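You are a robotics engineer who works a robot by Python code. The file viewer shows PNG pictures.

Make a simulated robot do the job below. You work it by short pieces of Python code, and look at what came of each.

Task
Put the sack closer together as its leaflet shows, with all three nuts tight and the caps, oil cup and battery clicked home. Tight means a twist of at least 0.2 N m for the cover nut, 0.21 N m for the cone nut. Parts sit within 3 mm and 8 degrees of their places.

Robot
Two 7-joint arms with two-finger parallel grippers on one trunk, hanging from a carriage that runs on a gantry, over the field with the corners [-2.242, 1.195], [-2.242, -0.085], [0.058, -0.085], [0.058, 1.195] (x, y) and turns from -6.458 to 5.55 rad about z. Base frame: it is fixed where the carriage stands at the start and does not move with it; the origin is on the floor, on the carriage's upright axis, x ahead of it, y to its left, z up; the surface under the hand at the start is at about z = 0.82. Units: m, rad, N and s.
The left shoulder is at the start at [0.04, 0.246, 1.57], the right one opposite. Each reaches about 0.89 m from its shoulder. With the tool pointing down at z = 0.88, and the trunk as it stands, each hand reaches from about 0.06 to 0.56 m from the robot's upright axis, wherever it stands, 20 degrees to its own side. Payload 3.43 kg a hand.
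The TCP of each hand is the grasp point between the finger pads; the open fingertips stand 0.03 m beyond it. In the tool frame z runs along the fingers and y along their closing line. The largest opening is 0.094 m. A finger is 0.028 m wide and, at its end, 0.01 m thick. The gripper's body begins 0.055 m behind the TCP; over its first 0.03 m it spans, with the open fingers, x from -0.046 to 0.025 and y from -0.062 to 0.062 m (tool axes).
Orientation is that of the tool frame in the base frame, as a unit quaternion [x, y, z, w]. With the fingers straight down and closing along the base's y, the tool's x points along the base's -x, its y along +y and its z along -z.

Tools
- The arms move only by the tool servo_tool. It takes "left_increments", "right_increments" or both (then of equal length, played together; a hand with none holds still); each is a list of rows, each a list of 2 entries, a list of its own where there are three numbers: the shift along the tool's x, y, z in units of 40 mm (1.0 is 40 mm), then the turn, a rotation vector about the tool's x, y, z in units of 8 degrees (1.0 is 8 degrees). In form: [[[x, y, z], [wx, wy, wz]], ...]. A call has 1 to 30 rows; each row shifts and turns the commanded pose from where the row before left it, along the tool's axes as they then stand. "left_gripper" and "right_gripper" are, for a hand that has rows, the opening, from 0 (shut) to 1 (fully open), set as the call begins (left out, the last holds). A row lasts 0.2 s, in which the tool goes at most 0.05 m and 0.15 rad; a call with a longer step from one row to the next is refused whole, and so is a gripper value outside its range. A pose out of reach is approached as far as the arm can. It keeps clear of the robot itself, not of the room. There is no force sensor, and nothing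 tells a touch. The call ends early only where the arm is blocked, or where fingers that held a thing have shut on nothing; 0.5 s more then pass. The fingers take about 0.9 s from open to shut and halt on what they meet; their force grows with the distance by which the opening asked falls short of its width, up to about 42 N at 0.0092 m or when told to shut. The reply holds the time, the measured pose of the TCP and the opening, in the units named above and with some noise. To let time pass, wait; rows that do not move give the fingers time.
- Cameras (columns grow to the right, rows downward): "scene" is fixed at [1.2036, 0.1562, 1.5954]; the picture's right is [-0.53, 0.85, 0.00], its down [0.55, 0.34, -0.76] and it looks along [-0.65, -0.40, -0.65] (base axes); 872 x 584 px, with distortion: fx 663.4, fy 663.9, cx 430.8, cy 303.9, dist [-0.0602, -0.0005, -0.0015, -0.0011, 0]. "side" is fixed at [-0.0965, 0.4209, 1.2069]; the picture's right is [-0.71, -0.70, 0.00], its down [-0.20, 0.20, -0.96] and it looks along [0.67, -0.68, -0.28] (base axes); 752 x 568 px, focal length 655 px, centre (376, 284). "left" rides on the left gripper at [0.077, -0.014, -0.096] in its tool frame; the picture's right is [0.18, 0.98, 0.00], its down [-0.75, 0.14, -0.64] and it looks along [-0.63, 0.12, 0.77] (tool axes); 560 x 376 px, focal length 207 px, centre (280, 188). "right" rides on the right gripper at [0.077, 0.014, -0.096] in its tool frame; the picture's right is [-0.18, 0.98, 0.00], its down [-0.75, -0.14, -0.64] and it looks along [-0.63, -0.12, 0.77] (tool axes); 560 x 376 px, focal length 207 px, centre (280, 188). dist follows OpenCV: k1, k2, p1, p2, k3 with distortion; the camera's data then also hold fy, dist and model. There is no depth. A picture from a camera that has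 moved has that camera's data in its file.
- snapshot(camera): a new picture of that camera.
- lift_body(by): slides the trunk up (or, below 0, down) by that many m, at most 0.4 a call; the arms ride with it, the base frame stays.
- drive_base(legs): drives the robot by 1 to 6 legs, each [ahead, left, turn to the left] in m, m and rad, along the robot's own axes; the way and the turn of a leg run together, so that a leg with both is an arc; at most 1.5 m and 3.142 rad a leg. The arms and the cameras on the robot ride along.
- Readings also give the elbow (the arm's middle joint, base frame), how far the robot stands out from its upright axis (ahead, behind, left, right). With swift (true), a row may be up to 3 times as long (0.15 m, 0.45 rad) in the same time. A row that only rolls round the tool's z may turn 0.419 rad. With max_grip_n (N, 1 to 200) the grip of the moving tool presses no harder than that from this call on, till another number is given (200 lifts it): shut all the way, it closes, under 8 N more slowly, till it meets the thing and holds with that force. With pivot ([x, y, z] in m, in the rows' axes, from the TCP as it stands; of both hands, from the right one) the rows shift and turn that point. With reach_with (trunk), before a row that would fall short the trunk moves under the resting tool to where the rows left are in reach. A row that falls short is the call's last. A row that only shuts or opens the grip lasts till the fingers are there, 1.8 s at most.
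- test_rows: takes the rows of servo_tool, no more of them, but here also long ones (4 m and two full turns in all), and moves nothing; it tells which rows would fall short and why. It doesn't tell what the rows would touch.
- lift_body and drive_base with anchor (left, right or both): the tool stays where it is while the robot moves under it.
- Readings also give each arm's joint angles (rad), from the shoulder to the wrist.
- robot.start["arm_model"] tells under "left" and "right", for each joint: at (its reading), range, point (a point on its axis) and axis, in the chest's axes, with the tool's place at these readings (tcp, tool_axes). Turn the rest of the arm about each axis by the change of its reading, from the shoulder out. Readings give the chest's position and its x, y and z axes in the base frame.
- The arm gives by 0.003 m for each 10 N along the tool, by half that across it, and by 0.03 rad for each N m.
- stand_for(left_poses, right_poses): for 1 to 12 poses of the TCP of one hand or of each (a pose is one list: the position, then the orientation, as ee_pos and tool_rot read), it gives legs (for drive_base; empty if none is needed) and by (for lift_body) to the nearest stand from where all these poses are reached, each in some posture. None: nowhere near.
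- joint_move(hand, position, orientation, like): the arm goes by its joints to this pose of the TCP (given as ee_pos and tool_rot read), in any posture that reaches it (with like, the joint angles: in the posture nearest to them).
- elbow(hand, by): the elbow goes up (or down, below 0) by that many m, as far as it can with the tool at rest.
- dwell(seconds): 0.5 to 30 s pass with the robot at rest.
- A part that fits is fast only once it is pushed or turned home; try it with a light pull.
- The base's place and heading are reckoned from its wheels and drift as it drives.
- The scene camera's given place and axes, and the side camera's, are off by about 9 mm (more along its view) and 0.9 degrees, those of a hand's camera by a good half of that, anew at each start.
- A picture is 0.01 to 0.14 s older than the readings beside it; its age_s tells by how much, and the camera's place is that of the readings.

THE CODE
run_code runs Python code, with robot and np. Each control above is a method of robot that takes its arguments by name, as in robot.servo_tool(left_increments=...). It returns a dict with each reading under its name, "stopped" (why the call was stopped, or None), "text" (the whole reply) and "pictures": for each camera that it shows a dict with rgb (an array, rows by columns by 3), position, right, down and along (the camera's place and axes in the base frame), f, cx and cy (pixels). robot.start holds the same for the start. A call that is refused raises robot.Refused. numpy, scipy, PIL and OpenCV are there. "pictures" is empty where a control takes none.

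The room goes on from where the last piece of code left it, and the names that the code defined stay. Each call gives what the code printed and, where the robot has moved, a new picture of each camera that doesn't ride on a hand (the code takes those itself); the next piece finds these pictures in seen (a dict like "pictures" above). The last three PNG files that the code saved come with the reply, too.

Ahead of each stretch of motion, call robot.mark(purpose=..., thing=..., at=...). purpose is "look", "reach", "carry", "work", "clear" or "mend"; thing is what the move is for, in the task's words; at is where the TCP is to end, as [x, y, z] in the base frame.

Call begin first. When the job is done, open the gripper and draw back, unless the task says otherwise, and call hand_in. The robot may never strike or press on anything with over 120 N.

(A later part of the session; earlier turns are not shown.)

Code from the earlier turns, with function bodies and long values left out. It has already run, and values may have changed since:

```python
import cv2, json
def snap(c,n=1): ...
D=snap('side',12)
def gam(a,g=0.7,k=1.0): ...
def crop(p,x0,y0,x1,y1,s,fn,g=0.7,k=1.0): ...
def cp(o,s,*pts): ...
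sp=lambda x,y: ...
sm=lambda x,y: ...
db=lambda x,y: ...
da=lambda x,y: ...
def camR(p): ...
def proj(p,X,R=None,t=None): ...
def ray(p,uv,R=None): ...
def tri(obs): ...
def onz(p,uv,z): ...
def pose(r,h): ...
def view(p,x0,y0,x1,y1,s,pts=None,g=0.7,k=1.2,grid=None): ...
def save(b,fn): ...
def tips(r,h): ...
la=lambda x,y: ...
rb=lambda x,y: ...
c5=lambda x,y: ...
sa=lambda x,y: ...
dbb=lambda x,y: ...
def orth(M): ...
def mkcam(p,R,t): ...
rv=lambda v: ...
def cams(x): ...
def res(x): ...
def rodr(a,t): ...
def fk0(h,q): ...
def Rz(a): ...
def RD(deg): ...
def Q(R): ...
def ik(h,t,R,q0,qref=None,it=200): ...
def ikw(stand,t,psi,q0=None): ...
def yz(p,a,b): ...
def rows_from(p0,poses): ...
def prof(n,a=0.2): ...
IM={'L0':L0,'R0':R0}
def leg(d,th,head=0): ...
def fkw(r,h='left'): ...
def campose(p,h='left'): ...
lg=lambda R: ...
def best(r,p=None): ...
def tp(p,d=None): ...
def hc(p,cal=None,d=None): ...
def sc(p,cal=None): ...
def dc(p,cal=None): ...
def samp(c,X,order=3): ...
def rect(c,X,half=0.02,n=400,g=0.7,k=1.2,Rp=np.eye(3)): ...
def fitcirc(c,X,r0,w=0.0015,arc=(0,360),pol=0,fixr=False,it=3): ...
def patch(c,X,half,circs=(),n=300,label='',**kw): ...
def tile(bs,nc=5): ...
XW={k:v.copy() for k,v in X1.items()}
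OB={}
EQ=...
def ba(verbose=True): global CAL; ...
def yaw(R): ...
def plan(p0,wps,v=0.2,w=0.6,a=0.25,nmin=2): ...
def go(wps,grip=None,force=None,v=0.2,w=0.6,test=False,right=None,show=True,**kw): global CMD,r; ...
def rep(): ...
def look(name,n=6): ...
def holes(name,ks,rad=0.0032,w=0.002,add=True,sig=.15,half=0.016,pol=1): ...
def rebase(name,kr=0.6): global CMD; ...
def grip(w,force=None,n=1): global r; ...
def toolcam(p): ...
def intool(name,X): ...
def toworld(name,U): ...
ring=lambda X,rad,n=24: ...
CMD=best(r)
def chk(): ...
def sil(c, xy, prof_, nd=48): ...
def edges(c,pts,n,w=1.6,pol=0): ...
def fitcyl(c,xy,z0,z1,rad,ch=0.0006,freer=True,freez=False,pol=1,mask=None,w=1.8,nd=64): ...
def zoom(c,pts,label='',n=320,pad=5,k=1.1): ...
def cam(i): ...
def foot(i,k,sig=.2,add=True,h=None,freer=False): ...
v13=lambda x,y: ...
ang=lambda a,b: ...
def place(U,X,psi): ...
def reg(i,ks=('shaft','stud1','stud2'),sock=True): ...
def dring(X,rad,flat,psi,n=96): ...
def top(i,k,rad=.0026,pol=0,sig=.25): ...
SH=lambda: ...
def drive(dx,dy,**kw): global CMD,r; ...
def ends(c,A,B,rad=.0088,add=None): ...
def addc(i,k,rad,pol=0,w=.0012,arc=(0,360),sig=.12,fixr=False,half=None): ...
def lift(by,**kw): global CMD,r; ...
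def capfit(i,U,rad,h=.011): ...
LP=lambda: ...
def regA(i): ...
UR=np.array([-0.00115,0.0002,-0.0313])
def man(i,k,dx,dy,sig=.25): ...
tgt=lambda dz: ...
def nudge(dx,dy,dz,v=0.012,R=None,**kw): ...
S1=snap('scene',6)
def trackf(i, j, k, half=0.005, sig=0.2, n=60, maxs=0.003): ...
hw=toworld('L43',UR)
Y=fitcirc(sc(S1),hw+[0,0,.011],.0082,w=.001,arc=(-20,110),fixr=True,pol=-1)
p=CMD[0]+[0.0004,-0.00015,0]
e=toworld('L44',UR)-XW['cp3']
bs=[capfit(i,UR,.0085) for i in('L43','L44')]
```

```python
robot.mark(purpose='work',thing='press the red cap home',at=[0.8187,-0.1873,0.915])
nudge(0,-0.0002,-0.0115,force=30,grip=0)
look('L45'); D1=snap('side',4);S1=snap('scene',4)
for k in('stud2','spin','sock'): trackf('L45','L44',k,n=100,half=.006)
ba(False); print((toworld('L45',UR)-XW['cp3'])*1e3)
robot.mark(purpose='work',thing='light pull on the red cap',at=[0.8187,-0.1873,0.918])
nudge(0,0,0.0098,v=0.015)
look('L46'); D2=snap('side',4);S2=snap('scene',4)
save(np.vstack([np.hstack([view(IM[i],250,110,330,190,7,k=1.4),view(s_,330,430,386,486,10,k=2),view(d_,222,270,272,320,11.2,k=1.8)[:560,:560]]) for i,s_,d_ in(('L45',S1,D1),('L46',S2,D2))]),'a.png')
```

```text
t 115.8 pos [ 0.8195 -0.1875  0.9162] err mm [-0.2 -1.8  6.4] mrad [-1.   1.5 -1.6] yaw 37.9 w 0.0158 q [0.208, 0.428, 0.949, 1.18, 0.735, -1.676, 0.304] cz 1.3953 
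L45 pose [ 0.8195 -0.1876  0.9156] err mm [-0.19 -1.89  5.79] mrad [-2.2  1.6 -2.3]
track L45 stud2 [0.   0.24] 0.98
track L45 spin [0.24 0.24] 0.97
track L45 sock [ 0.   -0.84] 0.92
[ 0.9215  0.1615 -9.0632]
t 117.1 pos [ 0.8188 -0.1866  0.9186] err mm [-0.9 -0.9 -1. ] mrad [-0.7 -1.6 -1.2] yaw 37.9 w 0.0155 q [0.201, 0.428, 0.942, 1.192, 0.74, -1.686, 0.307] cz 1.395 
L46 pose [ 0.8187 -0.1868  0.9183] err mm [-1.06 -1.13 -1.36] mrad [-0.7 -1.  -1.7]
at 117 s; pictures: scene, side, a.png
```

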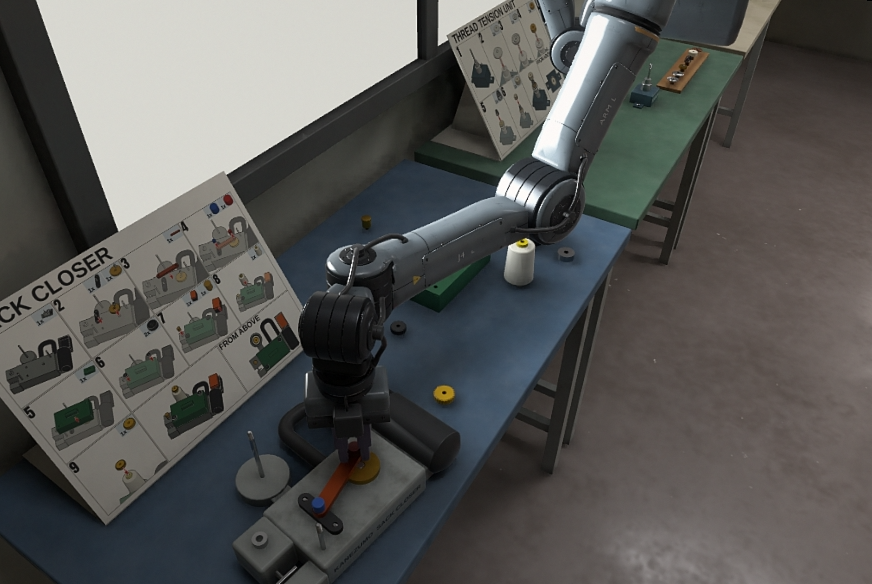

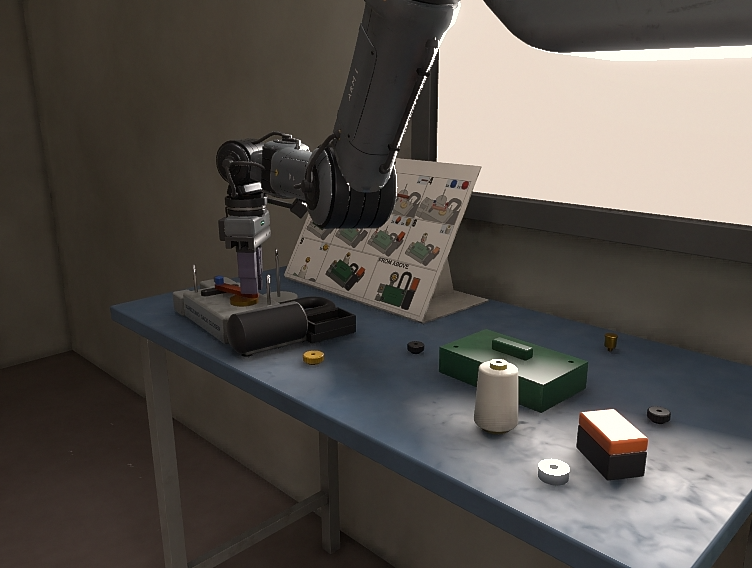

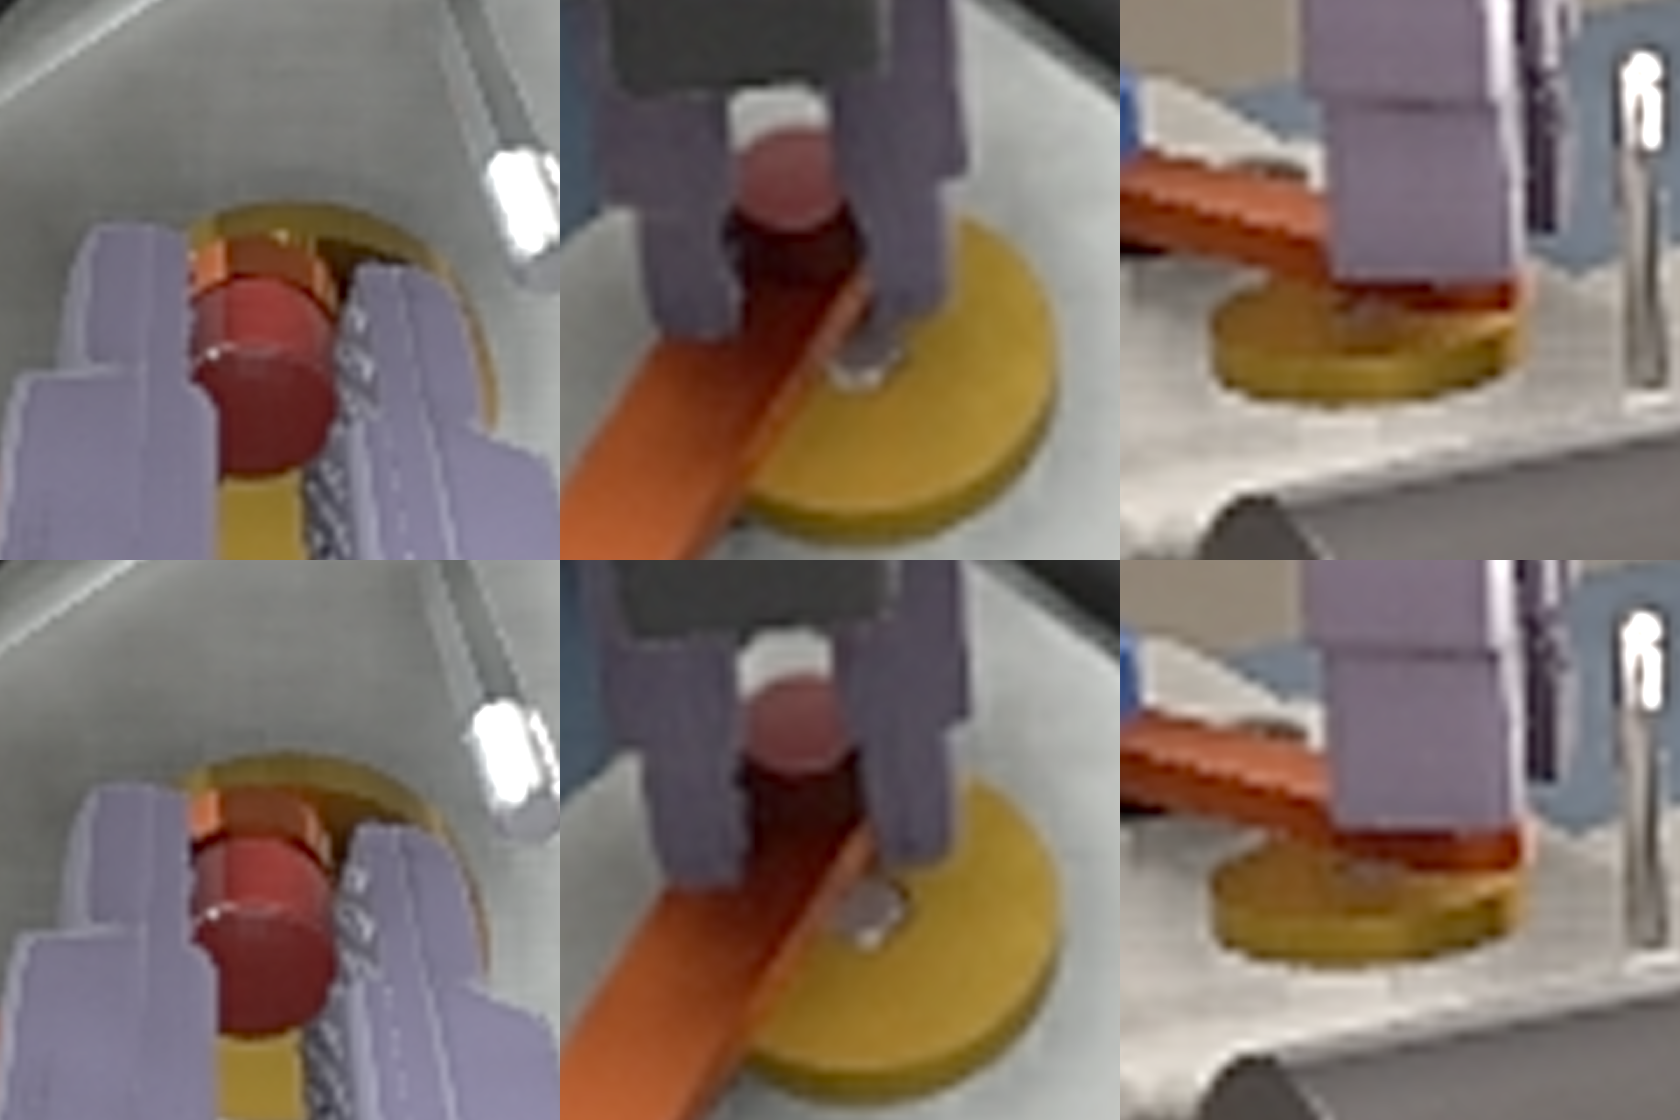

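```python
for i in('L45','L46'): capfit(i,UR,.0085)
robot.mark(purpose='work',thing='lift the red cap clear and press it home again',at=[0.8187,-0.1873,0.915])
nudge(0,0,0.0095,v=0.025)
look('L47')
for k in('stud2','spin','sock'): trackf('L47','L43',k,n=100,half=.006)
ba(False); e=toworld('L47',UR)-XW['cp3']; print(e*1e3)
D2=snap('side',4);S2=snap('scene',4)
save(np.hstack([view(IM['L47'],250,110,330,190,7,k=1.4),view(S2,330,430,386,486,10,k=2),view(D2,222,270,272,320,11.2,k=1.8)[:560,:560]]),'a.png')
```

```text
cap L45 [-1.1288  0.5473] 0.3
cap L46 [-1.082   0.6001] 0.28
t 118.1 pos [ 0.8184 -0.1867  0.9286] err mm [-1.3 -1.  -0.5] mrad [ 0.6 -1.9 -2.1] yaw 37.9 w 0.0155 q [0.187, 0.436, 0.927, 1.218, 0.747, -1.717, 0.312] cz 1.3951 
L47 pose [ 0.8187 -0.1871  0.9282] err mm [-1.02 -1.43 -0.95] mrad [ 0.4 -1.9 -2.4]
track L47 stud2 [0.36 1.08] 0.98
track L47 spin [1.44 0.  ] 0.99
track L47 sock [1.68 0.72] 0.98
[0.085  0.3859 2.4737]
at 118 s; pictures: scene, side, a.png
```

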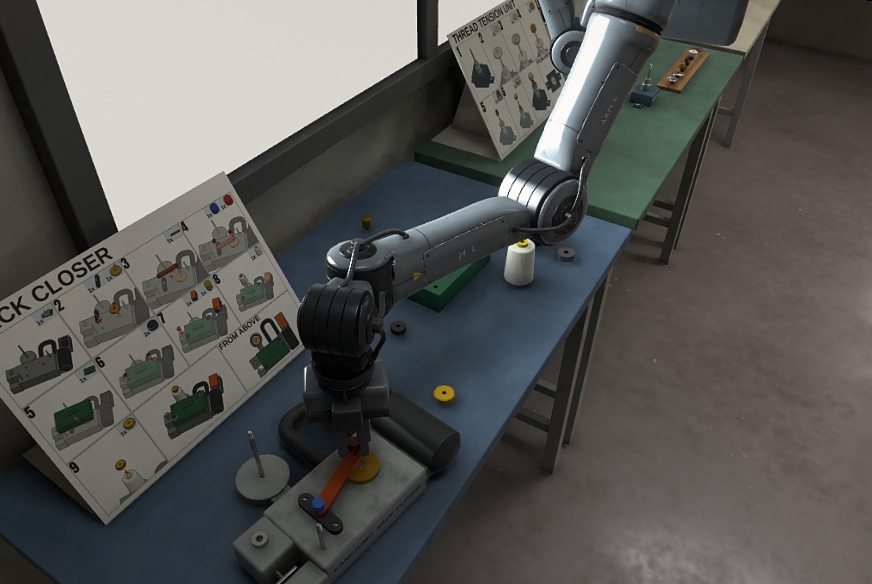

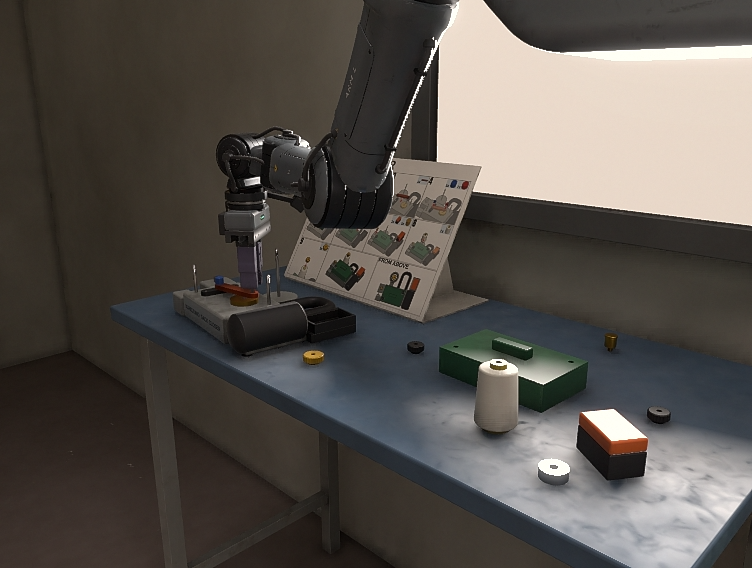

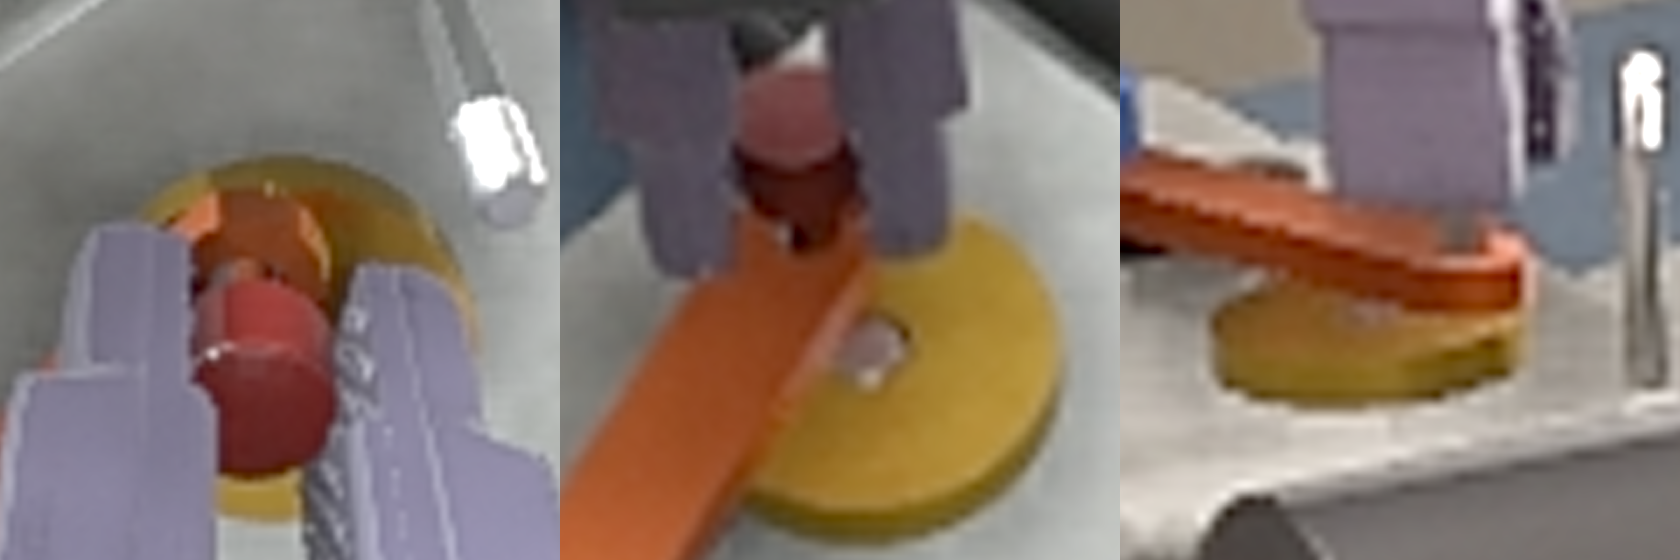

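```python
p=CMD[0]+[0,-0.0002,0]
go([(p+[0,0,-0.002],CMD[1]),(p+[-0.0001,0,-0.0115],CMD[1]),(p+[-0.0008,0,-0.0215],CMD[1])],v=0.014); chk()
look('L48'); D1=snap('side',4);S1=snap('scene',4)
for k in('stud2','spin','sock'): trackf('L48','L45',k,n=100,half=.006)
ba(False); print((toworld('L48',UR)-XW['cp3'])*1e3); capfit('L48',UR,.0085)
robot.mark(purpose='work',thing='light pull on the red cap',at=[0.8187,-0.1873,0.918])
nudge(0.0006,0,0.0125,v=0.018)
look('L49'); D2=snap('side',4);S2=snap('scene',4)
save(np.vstack([np.hstack([view(IM[i],250,110,330,190,7,k=1.4),view(s_,330,430,386,486,10,k=2),view(d_,222,270,272,320,11.2,k=1.8)[:560,:560]]) for i,s_,d_ in(('L48',S1,D1),('L49',S2,D2))]),'a.png')
```

```text
t 120.2 pos [ 0.8193 -0.1877  0.9159] err mm [ 0.3 -1.8  8.3] mrad [-1.5 -2.5 -0.9] yaw 37.9 w 0.0155 q [0.208, 0.426, 0.948, 1.183, 0.737, -1.674, 0.305] cz 1.3954 
L48 pose [ 0.8192 -0.1878  0.9155] err mm [ 0.31 -1.95  7.9 ] mrad [-1.7 -1.4 -0.5]
track L48 stud2 [-0.12  0.  ] 0.99
track L48 spin [0.12 0.  ] 0.98
track L48 sock [ 0.12 -0.84] 0.99
[ 0.8176  0.0829 -9.2336]
cap L48 [-1.0872  0.5192] 0.29
t 121.6 pos [ 0.8182 -0.1881  0.9197] err mm [-1.3 -2.2 -0.5] mrad [-0.7 -2.1 -1.5] yaw 37.9 w 0.0155 q [0.201, 0.429, 0.939, 1.194, 0.74, -1.688, 0.309] cz 1.3951 
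L49 pose [ 0.8184 -0.1877  0.9194] err mm [-1.11 -1.83 -0.7 ] mrad [ 0.3 -1.5 -2. ]
at 122 s; pictures: scene, side, a.png
```

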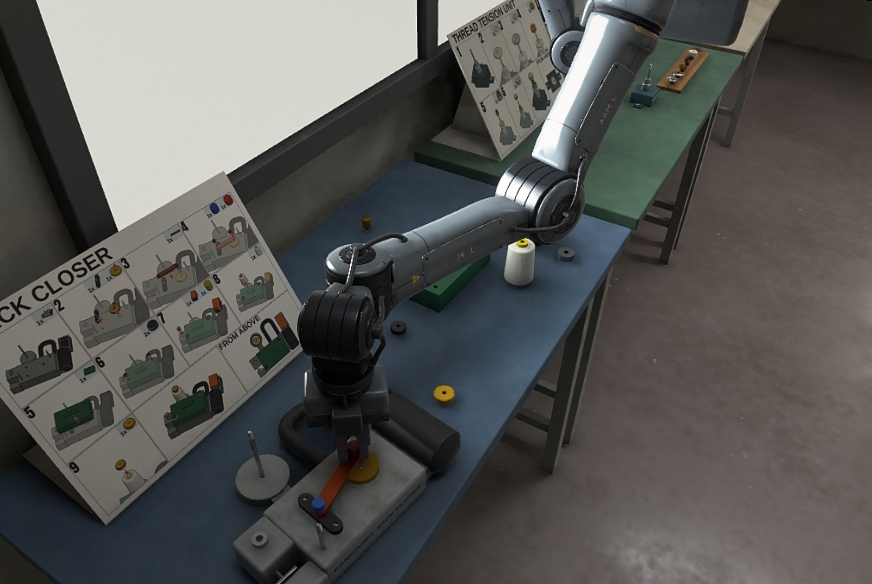

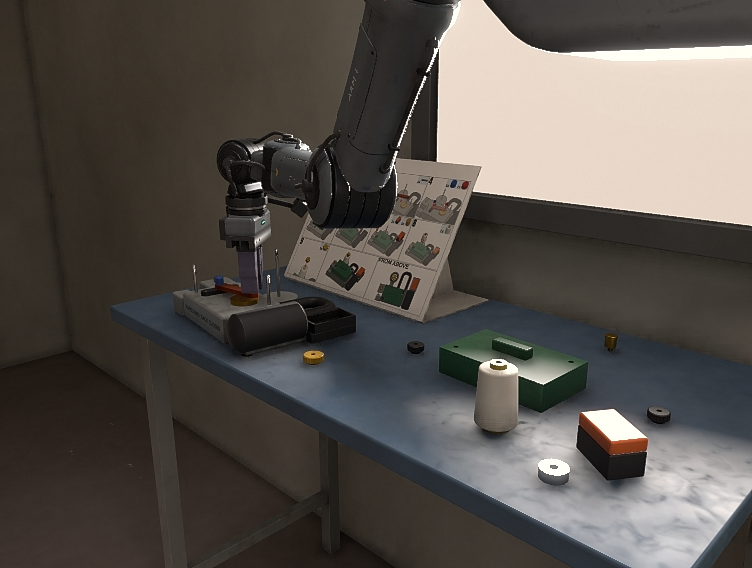

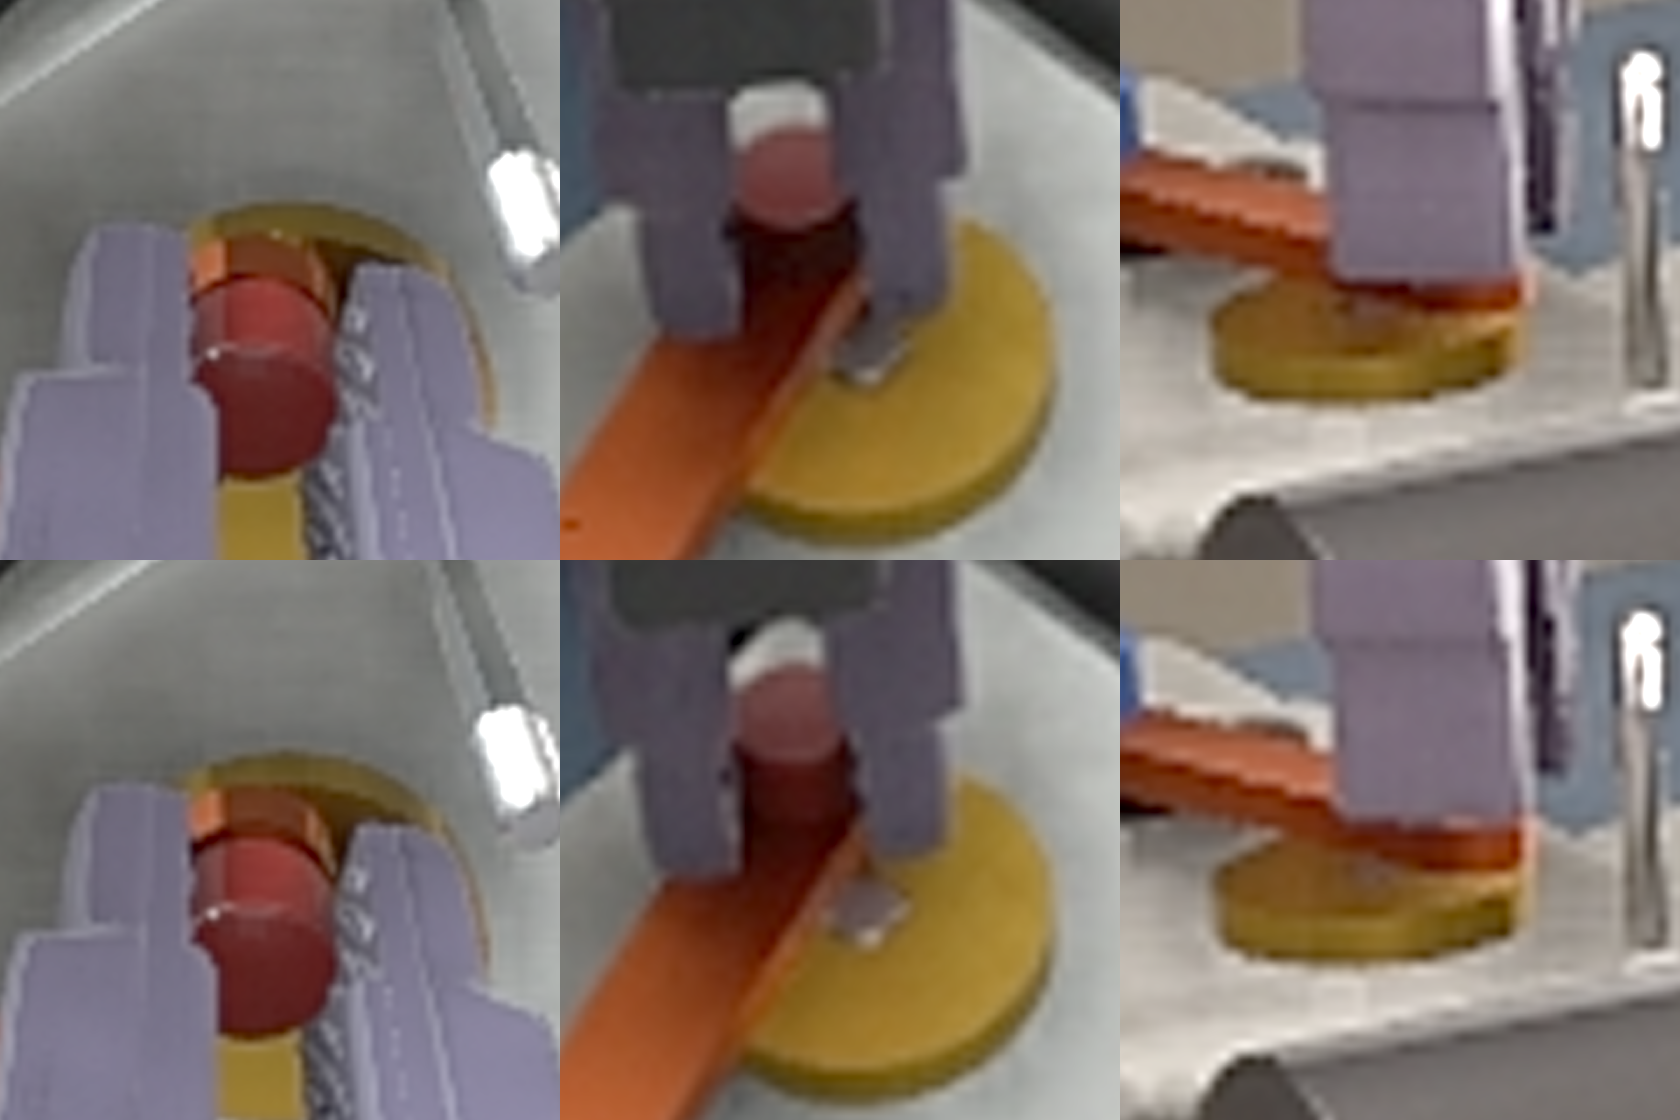

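```python
bs=[]
for nm,X,rad in(('blue',np.r_[LP()[:2],.895],.0072),('red',toworld('L48',UR)+[0,0,.011],.0082)):
    a=fitcirc(cam('L48'),X,rad,w=.001,arc=(0,360) if nm=='blue' else (0,240)); b=fitcirc(sc(S1),X,rad,w=.001)
    print(nm,a,b,tri([(cam('L48'),proj(cam('L48'),a[0])),(sc(S1),proj(sc(S1),b[0]))]))
    bs+=[patch(cam('L48'),X,.014,[a[:2]],n=400,k=1.6),patch(sc(S1),X,.014,[b[:2]],n=400,k=2.2)]
save(tile(bs,4),'b.png')
save(np.hstack([view(IM[i],265,132,310,182,12,k=2.0) for i in('L37','L48','L40')]),'a.png')
save(np.hstack([view(D1,205,268,265,310,16,k=1.8),view(D,425,395,450,420,26.88,k=1.5)[:672,:672]]),'c.png')
```

```text
blue (array([ 0.9057, -0.1773,  0.895 ]), np.float64(0.006584683146360859), 0.40920131901442414) (array([ 0.9032, -0.1776,  0.895 ]), np.float64(0.007271877030640568), 0.07414221128363785) [ 0.904  -0.1776  0.8961]
red (array([ 0.8182, -0.1872,  0.8952]), np.float64(0.007652645687580349), 0.35182646878016177) (array([ 0.8169, -0.189 ,  0.8952]), np.float64(0.007934299083299148), 0.13556301544584315) [ 0.8177 -0.1882  0.8968]
at 122 s; pictures: b.png, a.png, c.png
```

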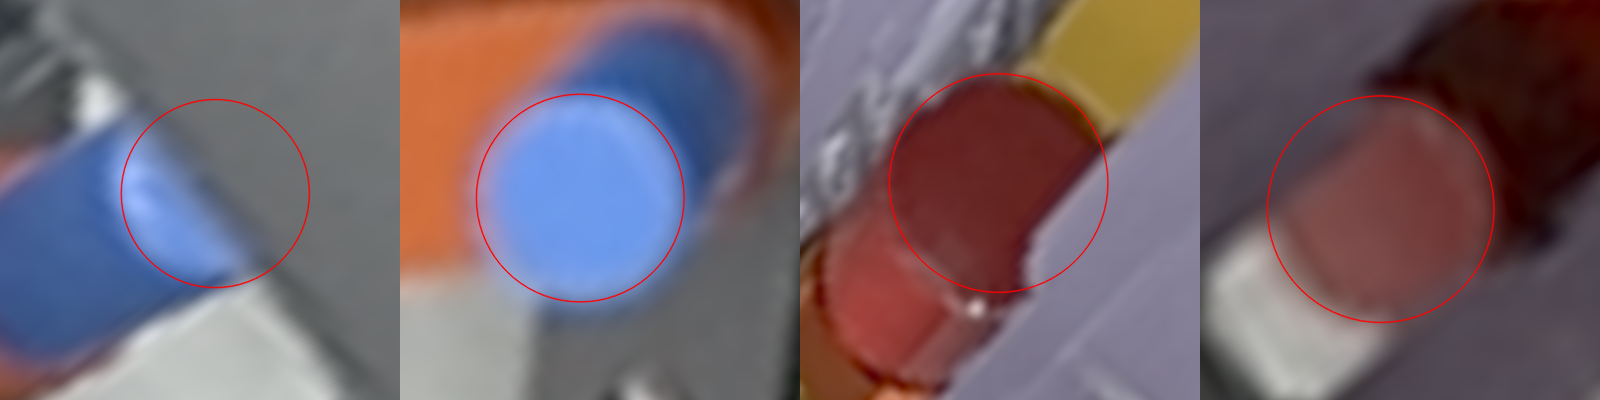

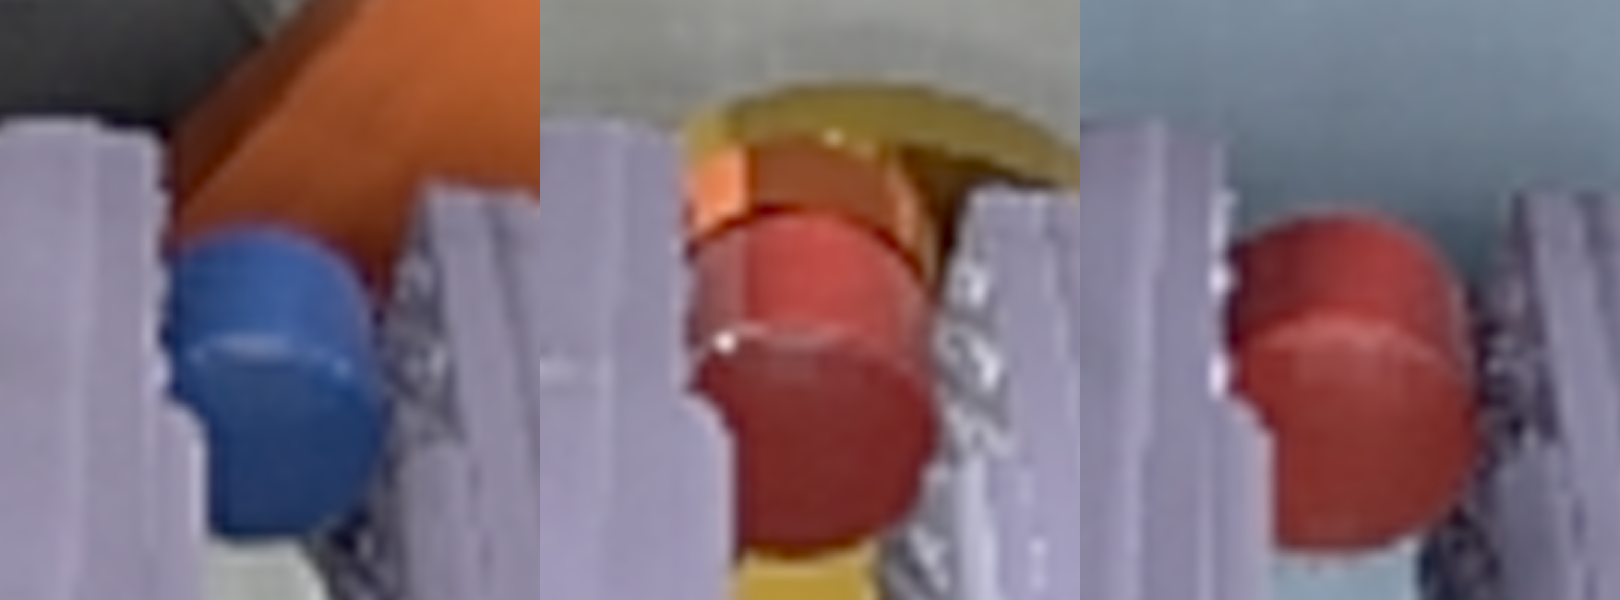

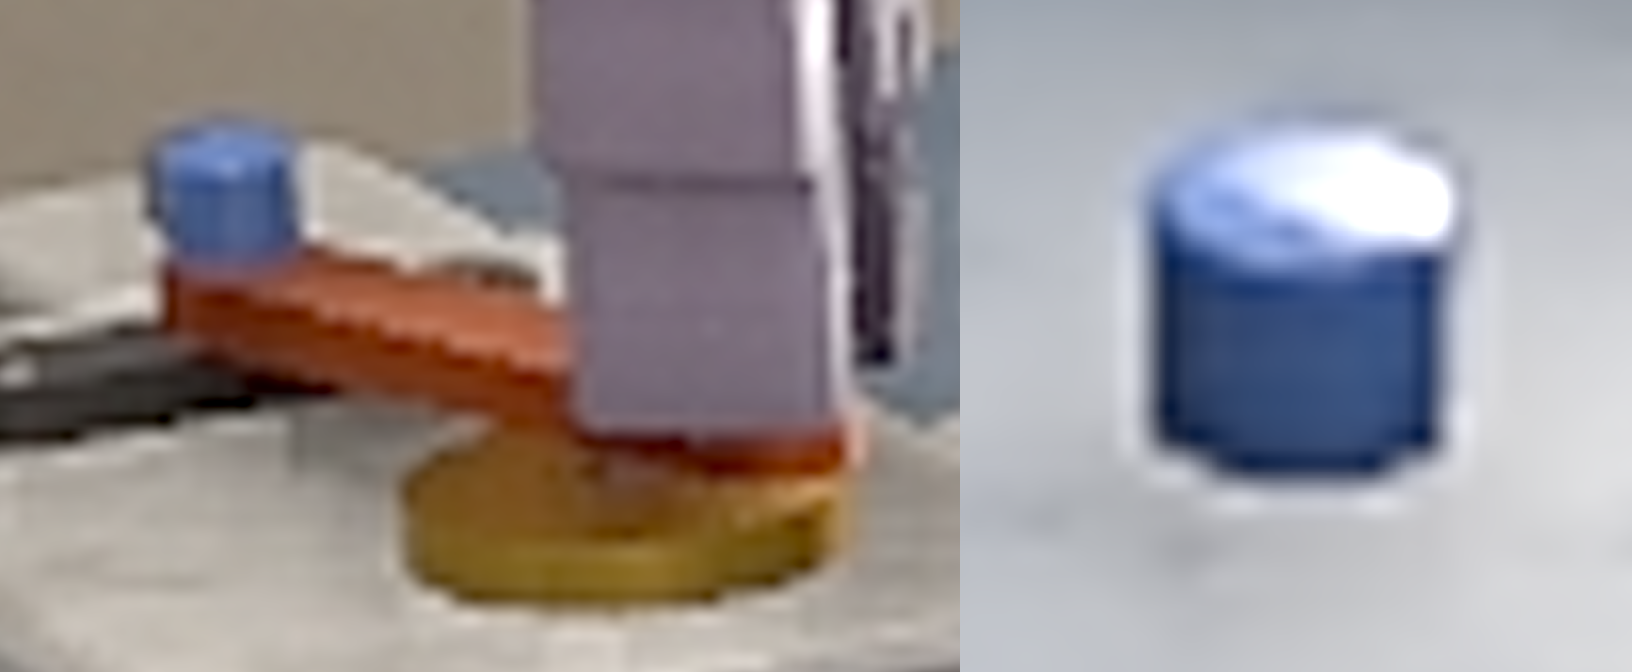

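```python
robot.mark(purpose='mend',thing='regrip the red cap higher, as it did not click',at=[0.8187,-0.1875,0.918])
nudge(0.0002,0.0002,-0.0012,v=0.01)
grip(0.024,15)
look('L50',4); S1=snap('scene',4)
grip(0,15)
look('L51',4)
for k in('stud2','spin','sock'): trackf('L51','L45',k,n=100,half=.006)
ba(False); print(tp(IM['L51'])[0])
X=np.r_[XW['cp3'][:2],.896]
a=fitcirc(cam('L50'),X,.008,w=.001); b=fitcirc(sc(S1),X,.008,w=.001); print(a,b,tri([(cam('L50'),proj(cam('L50'),a[0])),(sc(S1),proj(sc(S1),b[0]))]))
save(np.hstack([view(IM[i],265,132,310,182,12,k=2.0) for i in('L49','L50','L51')]),'a.png')
```

```text
t 122.2 pos [ 0.8185 -0.1868  0.9188] err mm [-1.2 -1.1 -0.1] mrad [-1.  -1.4 -1.3] yaw 37.9 w 0.0155 q [0.201, 0.428, 0.944, 1.192, 0.738, -1.686, 0.307] cz 1.3951 
t 123.0 pos [ 0.8185 -0.1867  0.9189] err mm [-1.2 -1.  -0. ] mrad [-1.  -1.4 -1.2] yaw 37.9 w 0.0237 q [0.201, 0.428, 0.944, 1.192, 0.738, -1.686, 0.307] cz 1.3951 
L50 pose [ 0.8186 -0.1869  0.9185] err mm [-1.13 -1.21 -0.46] mrad [-0.7 -1.3 -1.2]
t 124.3 pos [ 0.8188 -0.1866  0.9183] err mm [-0.9 -0.9 -0.6] mrad [-0.8 -2.2 -1.7] yaw 37.9 w 0.0157 q [0.202, 0.428, 0.946, 1.19, 0.737, -1.682, 0.305] cz 1.3951 
L51 pose [ 0.8188 -0.1867  0.9174] err mm [-0.95 -1.04 -1.5 ] mrad [-0.5 -1.  -2.4]
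track L51 stud2 [0.   0.48] 0.98
track L51 spin [0.12 0.12] 0.98
track L51 sock [ 0.36 -0.24] 0.89
[ 0.8188 -0.1869  0.9173]
(array([ 0.8179, -0.1869,  0.896 ]), np.float64(0.008475140622260418), 0.1464201292031424) (array([ 0.816 , -0.1887,  0.896 ]), np.float64(0.008045070308073388), 0.10984227949570569) [ 0.8171 -0.1878  0.8978]
at 124 s; pictures: scene, side, a.png
```

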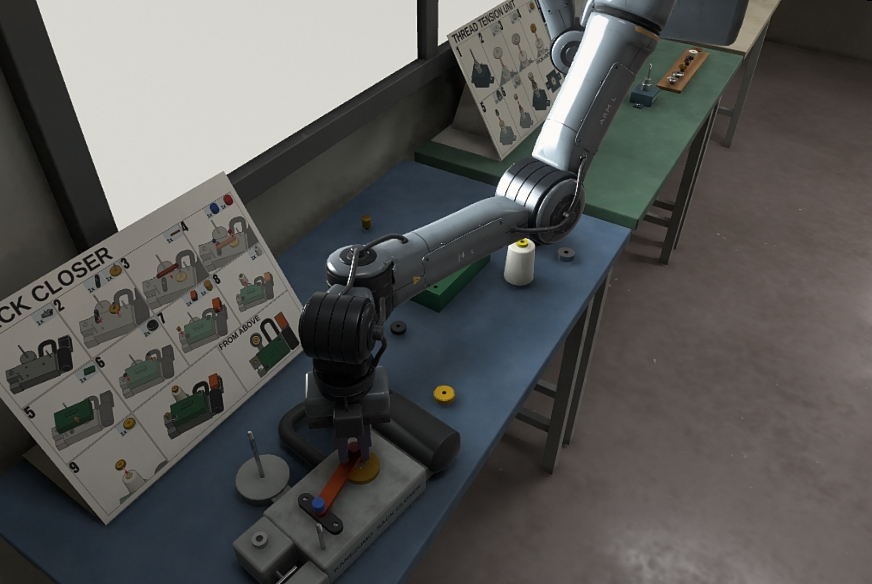

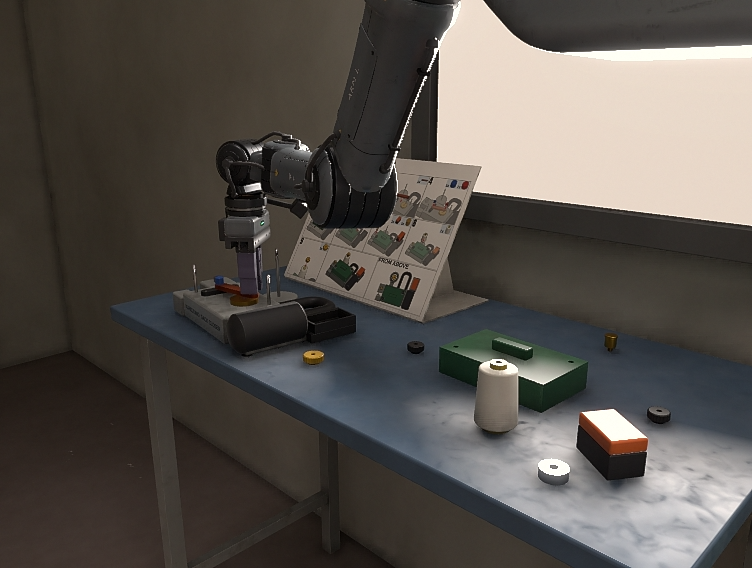

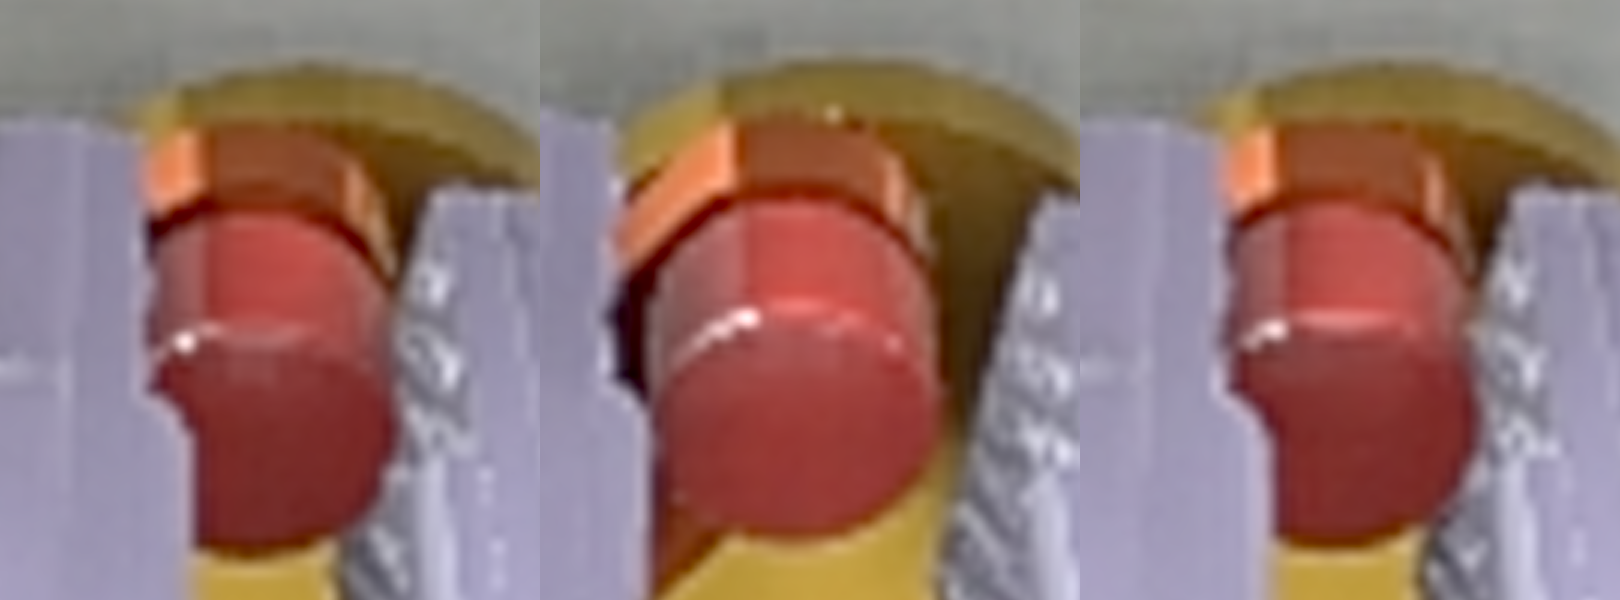

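```python
robot.mark(purpose='work',thing='press the red cap home',at=[0.8187,-0.1873,0.915])
nudge(-0.0005,0,-0.010,force=30,grip=0)
look('L52'); D1=snap('side',4);S1=snap('scene',6)
for k in('stud2','spin','sock'): trackf('L52','L45',k,n=100,half=.006)
ba(False); print([tp(IM[i])[0] for i in('L45','L48','L52')])
X=toworld('L48',UR)+[0,0,.011]
a=fitcirc(cam('L52'),X,.0082,w=.001,arc=(0,240)); b=fitcirc(sc(S1),X,.0082,w=.001); print(a,b,tri([(cam('L52'),proj(cam('L52'),a[0])),(sc(S1),proj(sc(S1),b[0]))]))
save(np.hstack([view(IM[i],265,132,310,182,12,k=2.0) for i in('L48','L51','L52')]),'a.png')
```

```text
t 125.7 pos [ 0.8192 -0.1874  0.9165] err mm [-0.1 -1.8  7.6] mrad [-3.6  0.7 -3.7] yaw 37.8 w 0.0155 q [0.208, 0.426, 0.949, 1.182, 0.733, -1.676, 0.304] cz 1.3953 
L52 pose [ 0.8193 -0.1876  0.9159] err mm [ 0.07 -1.96  6.98] mrad [-2.9  0.2 -3.3]
track L52 stud2 [-0.24  0.  ] 0.99
track L52 spin [ 0.24 -0.48] 0.97
track L52 sock [ 0.12 -1.08] 0.98
[array([ 0.8194, -0.1876,  0.9157]), array([ 0.8192, -0.1878,  0.9156]), array([ 0.8195, -0.1874,  0.9156])]
(array([ 0.8182, -0.1877,  0.8953]), np.float64(0.008096463033938227), 0.1289386737692908) (array([ 0.817 , -0.1893,  0.8953]), np.float64(0.007931883079831883), 0.20806331060457595) [ 0.8177 -0.1885  0.8966]
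at 126 s; pictures: scene, side, a.png
```

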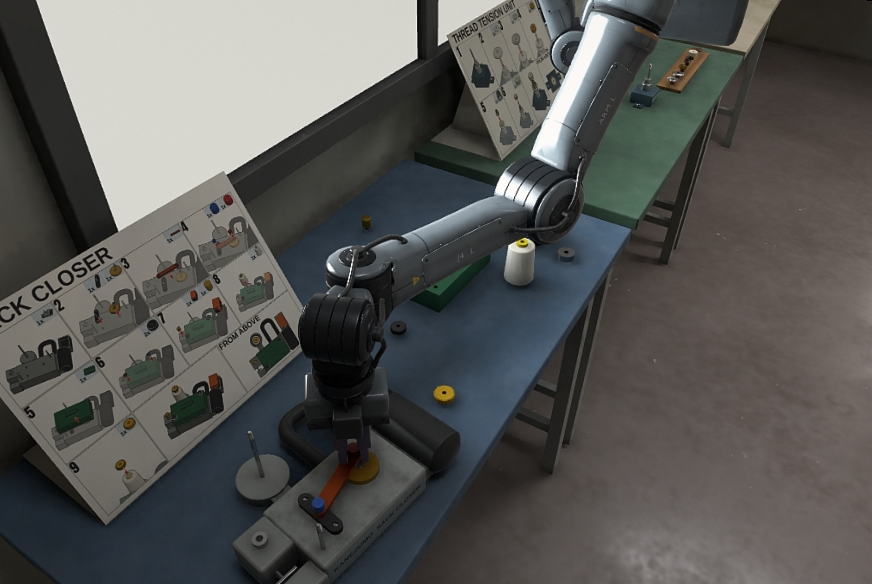

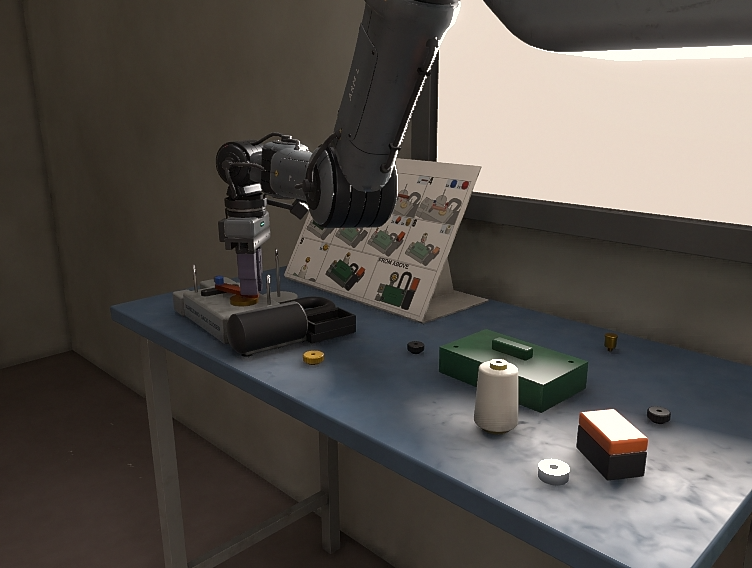

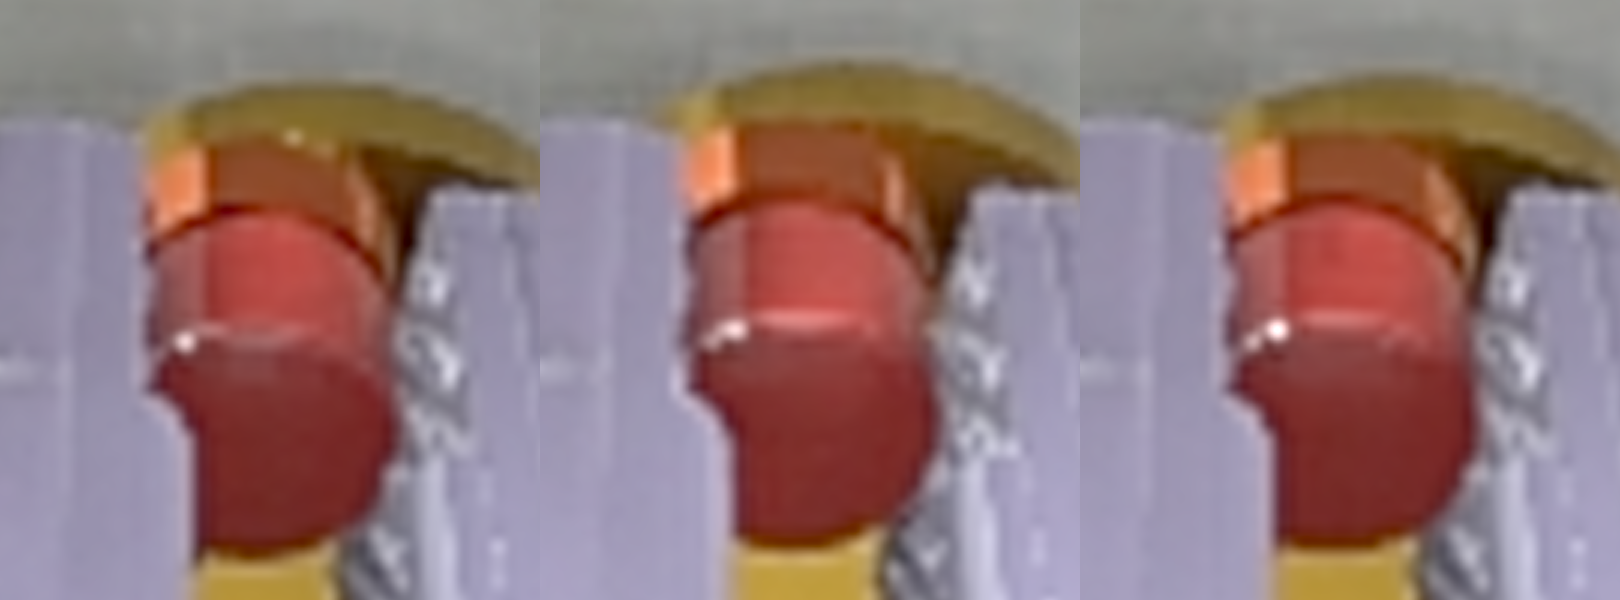

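```python
robot.mark(purpose='work',thing='light pull on the red cap',at=[0.8187,-0.1873,0.919])
nudge(0.0005,0,0.011,v=0.018)
look('L53'); D2=snap('side',4);S2=snap('scene',4)
save(np.vstack([np.hstack([view(IM[i],250,110,330,190,7,k=1.4),view(s_,330,430,386,486,10,k=2),view(d_,222,270,272,320,11.2,k=1.8)[:560,:560]]) for i,s_,d_ in(('L52',S1,D1),('L53',S2,D2))]),'a.png')
```

```text
t 127.0 pos [ 0.8181 -0.1884  0.9197] err mm [-1.6 -2.7 -0.2] mrad [-1.3 -0.8 -1.6] yaw 37.9 w 0.0154 q [0.201, 0.429, 0.941, 1.194, 0.738, -1.688, 0.309] cz 1.395 
L53 pose [ 0.8181 -0.1883  0.9191] err mm [-1.66 -2.67 -0.85] mrad [-1.4  0.  -1.7]
at 127 s; pictures: scene, side, a.png
```

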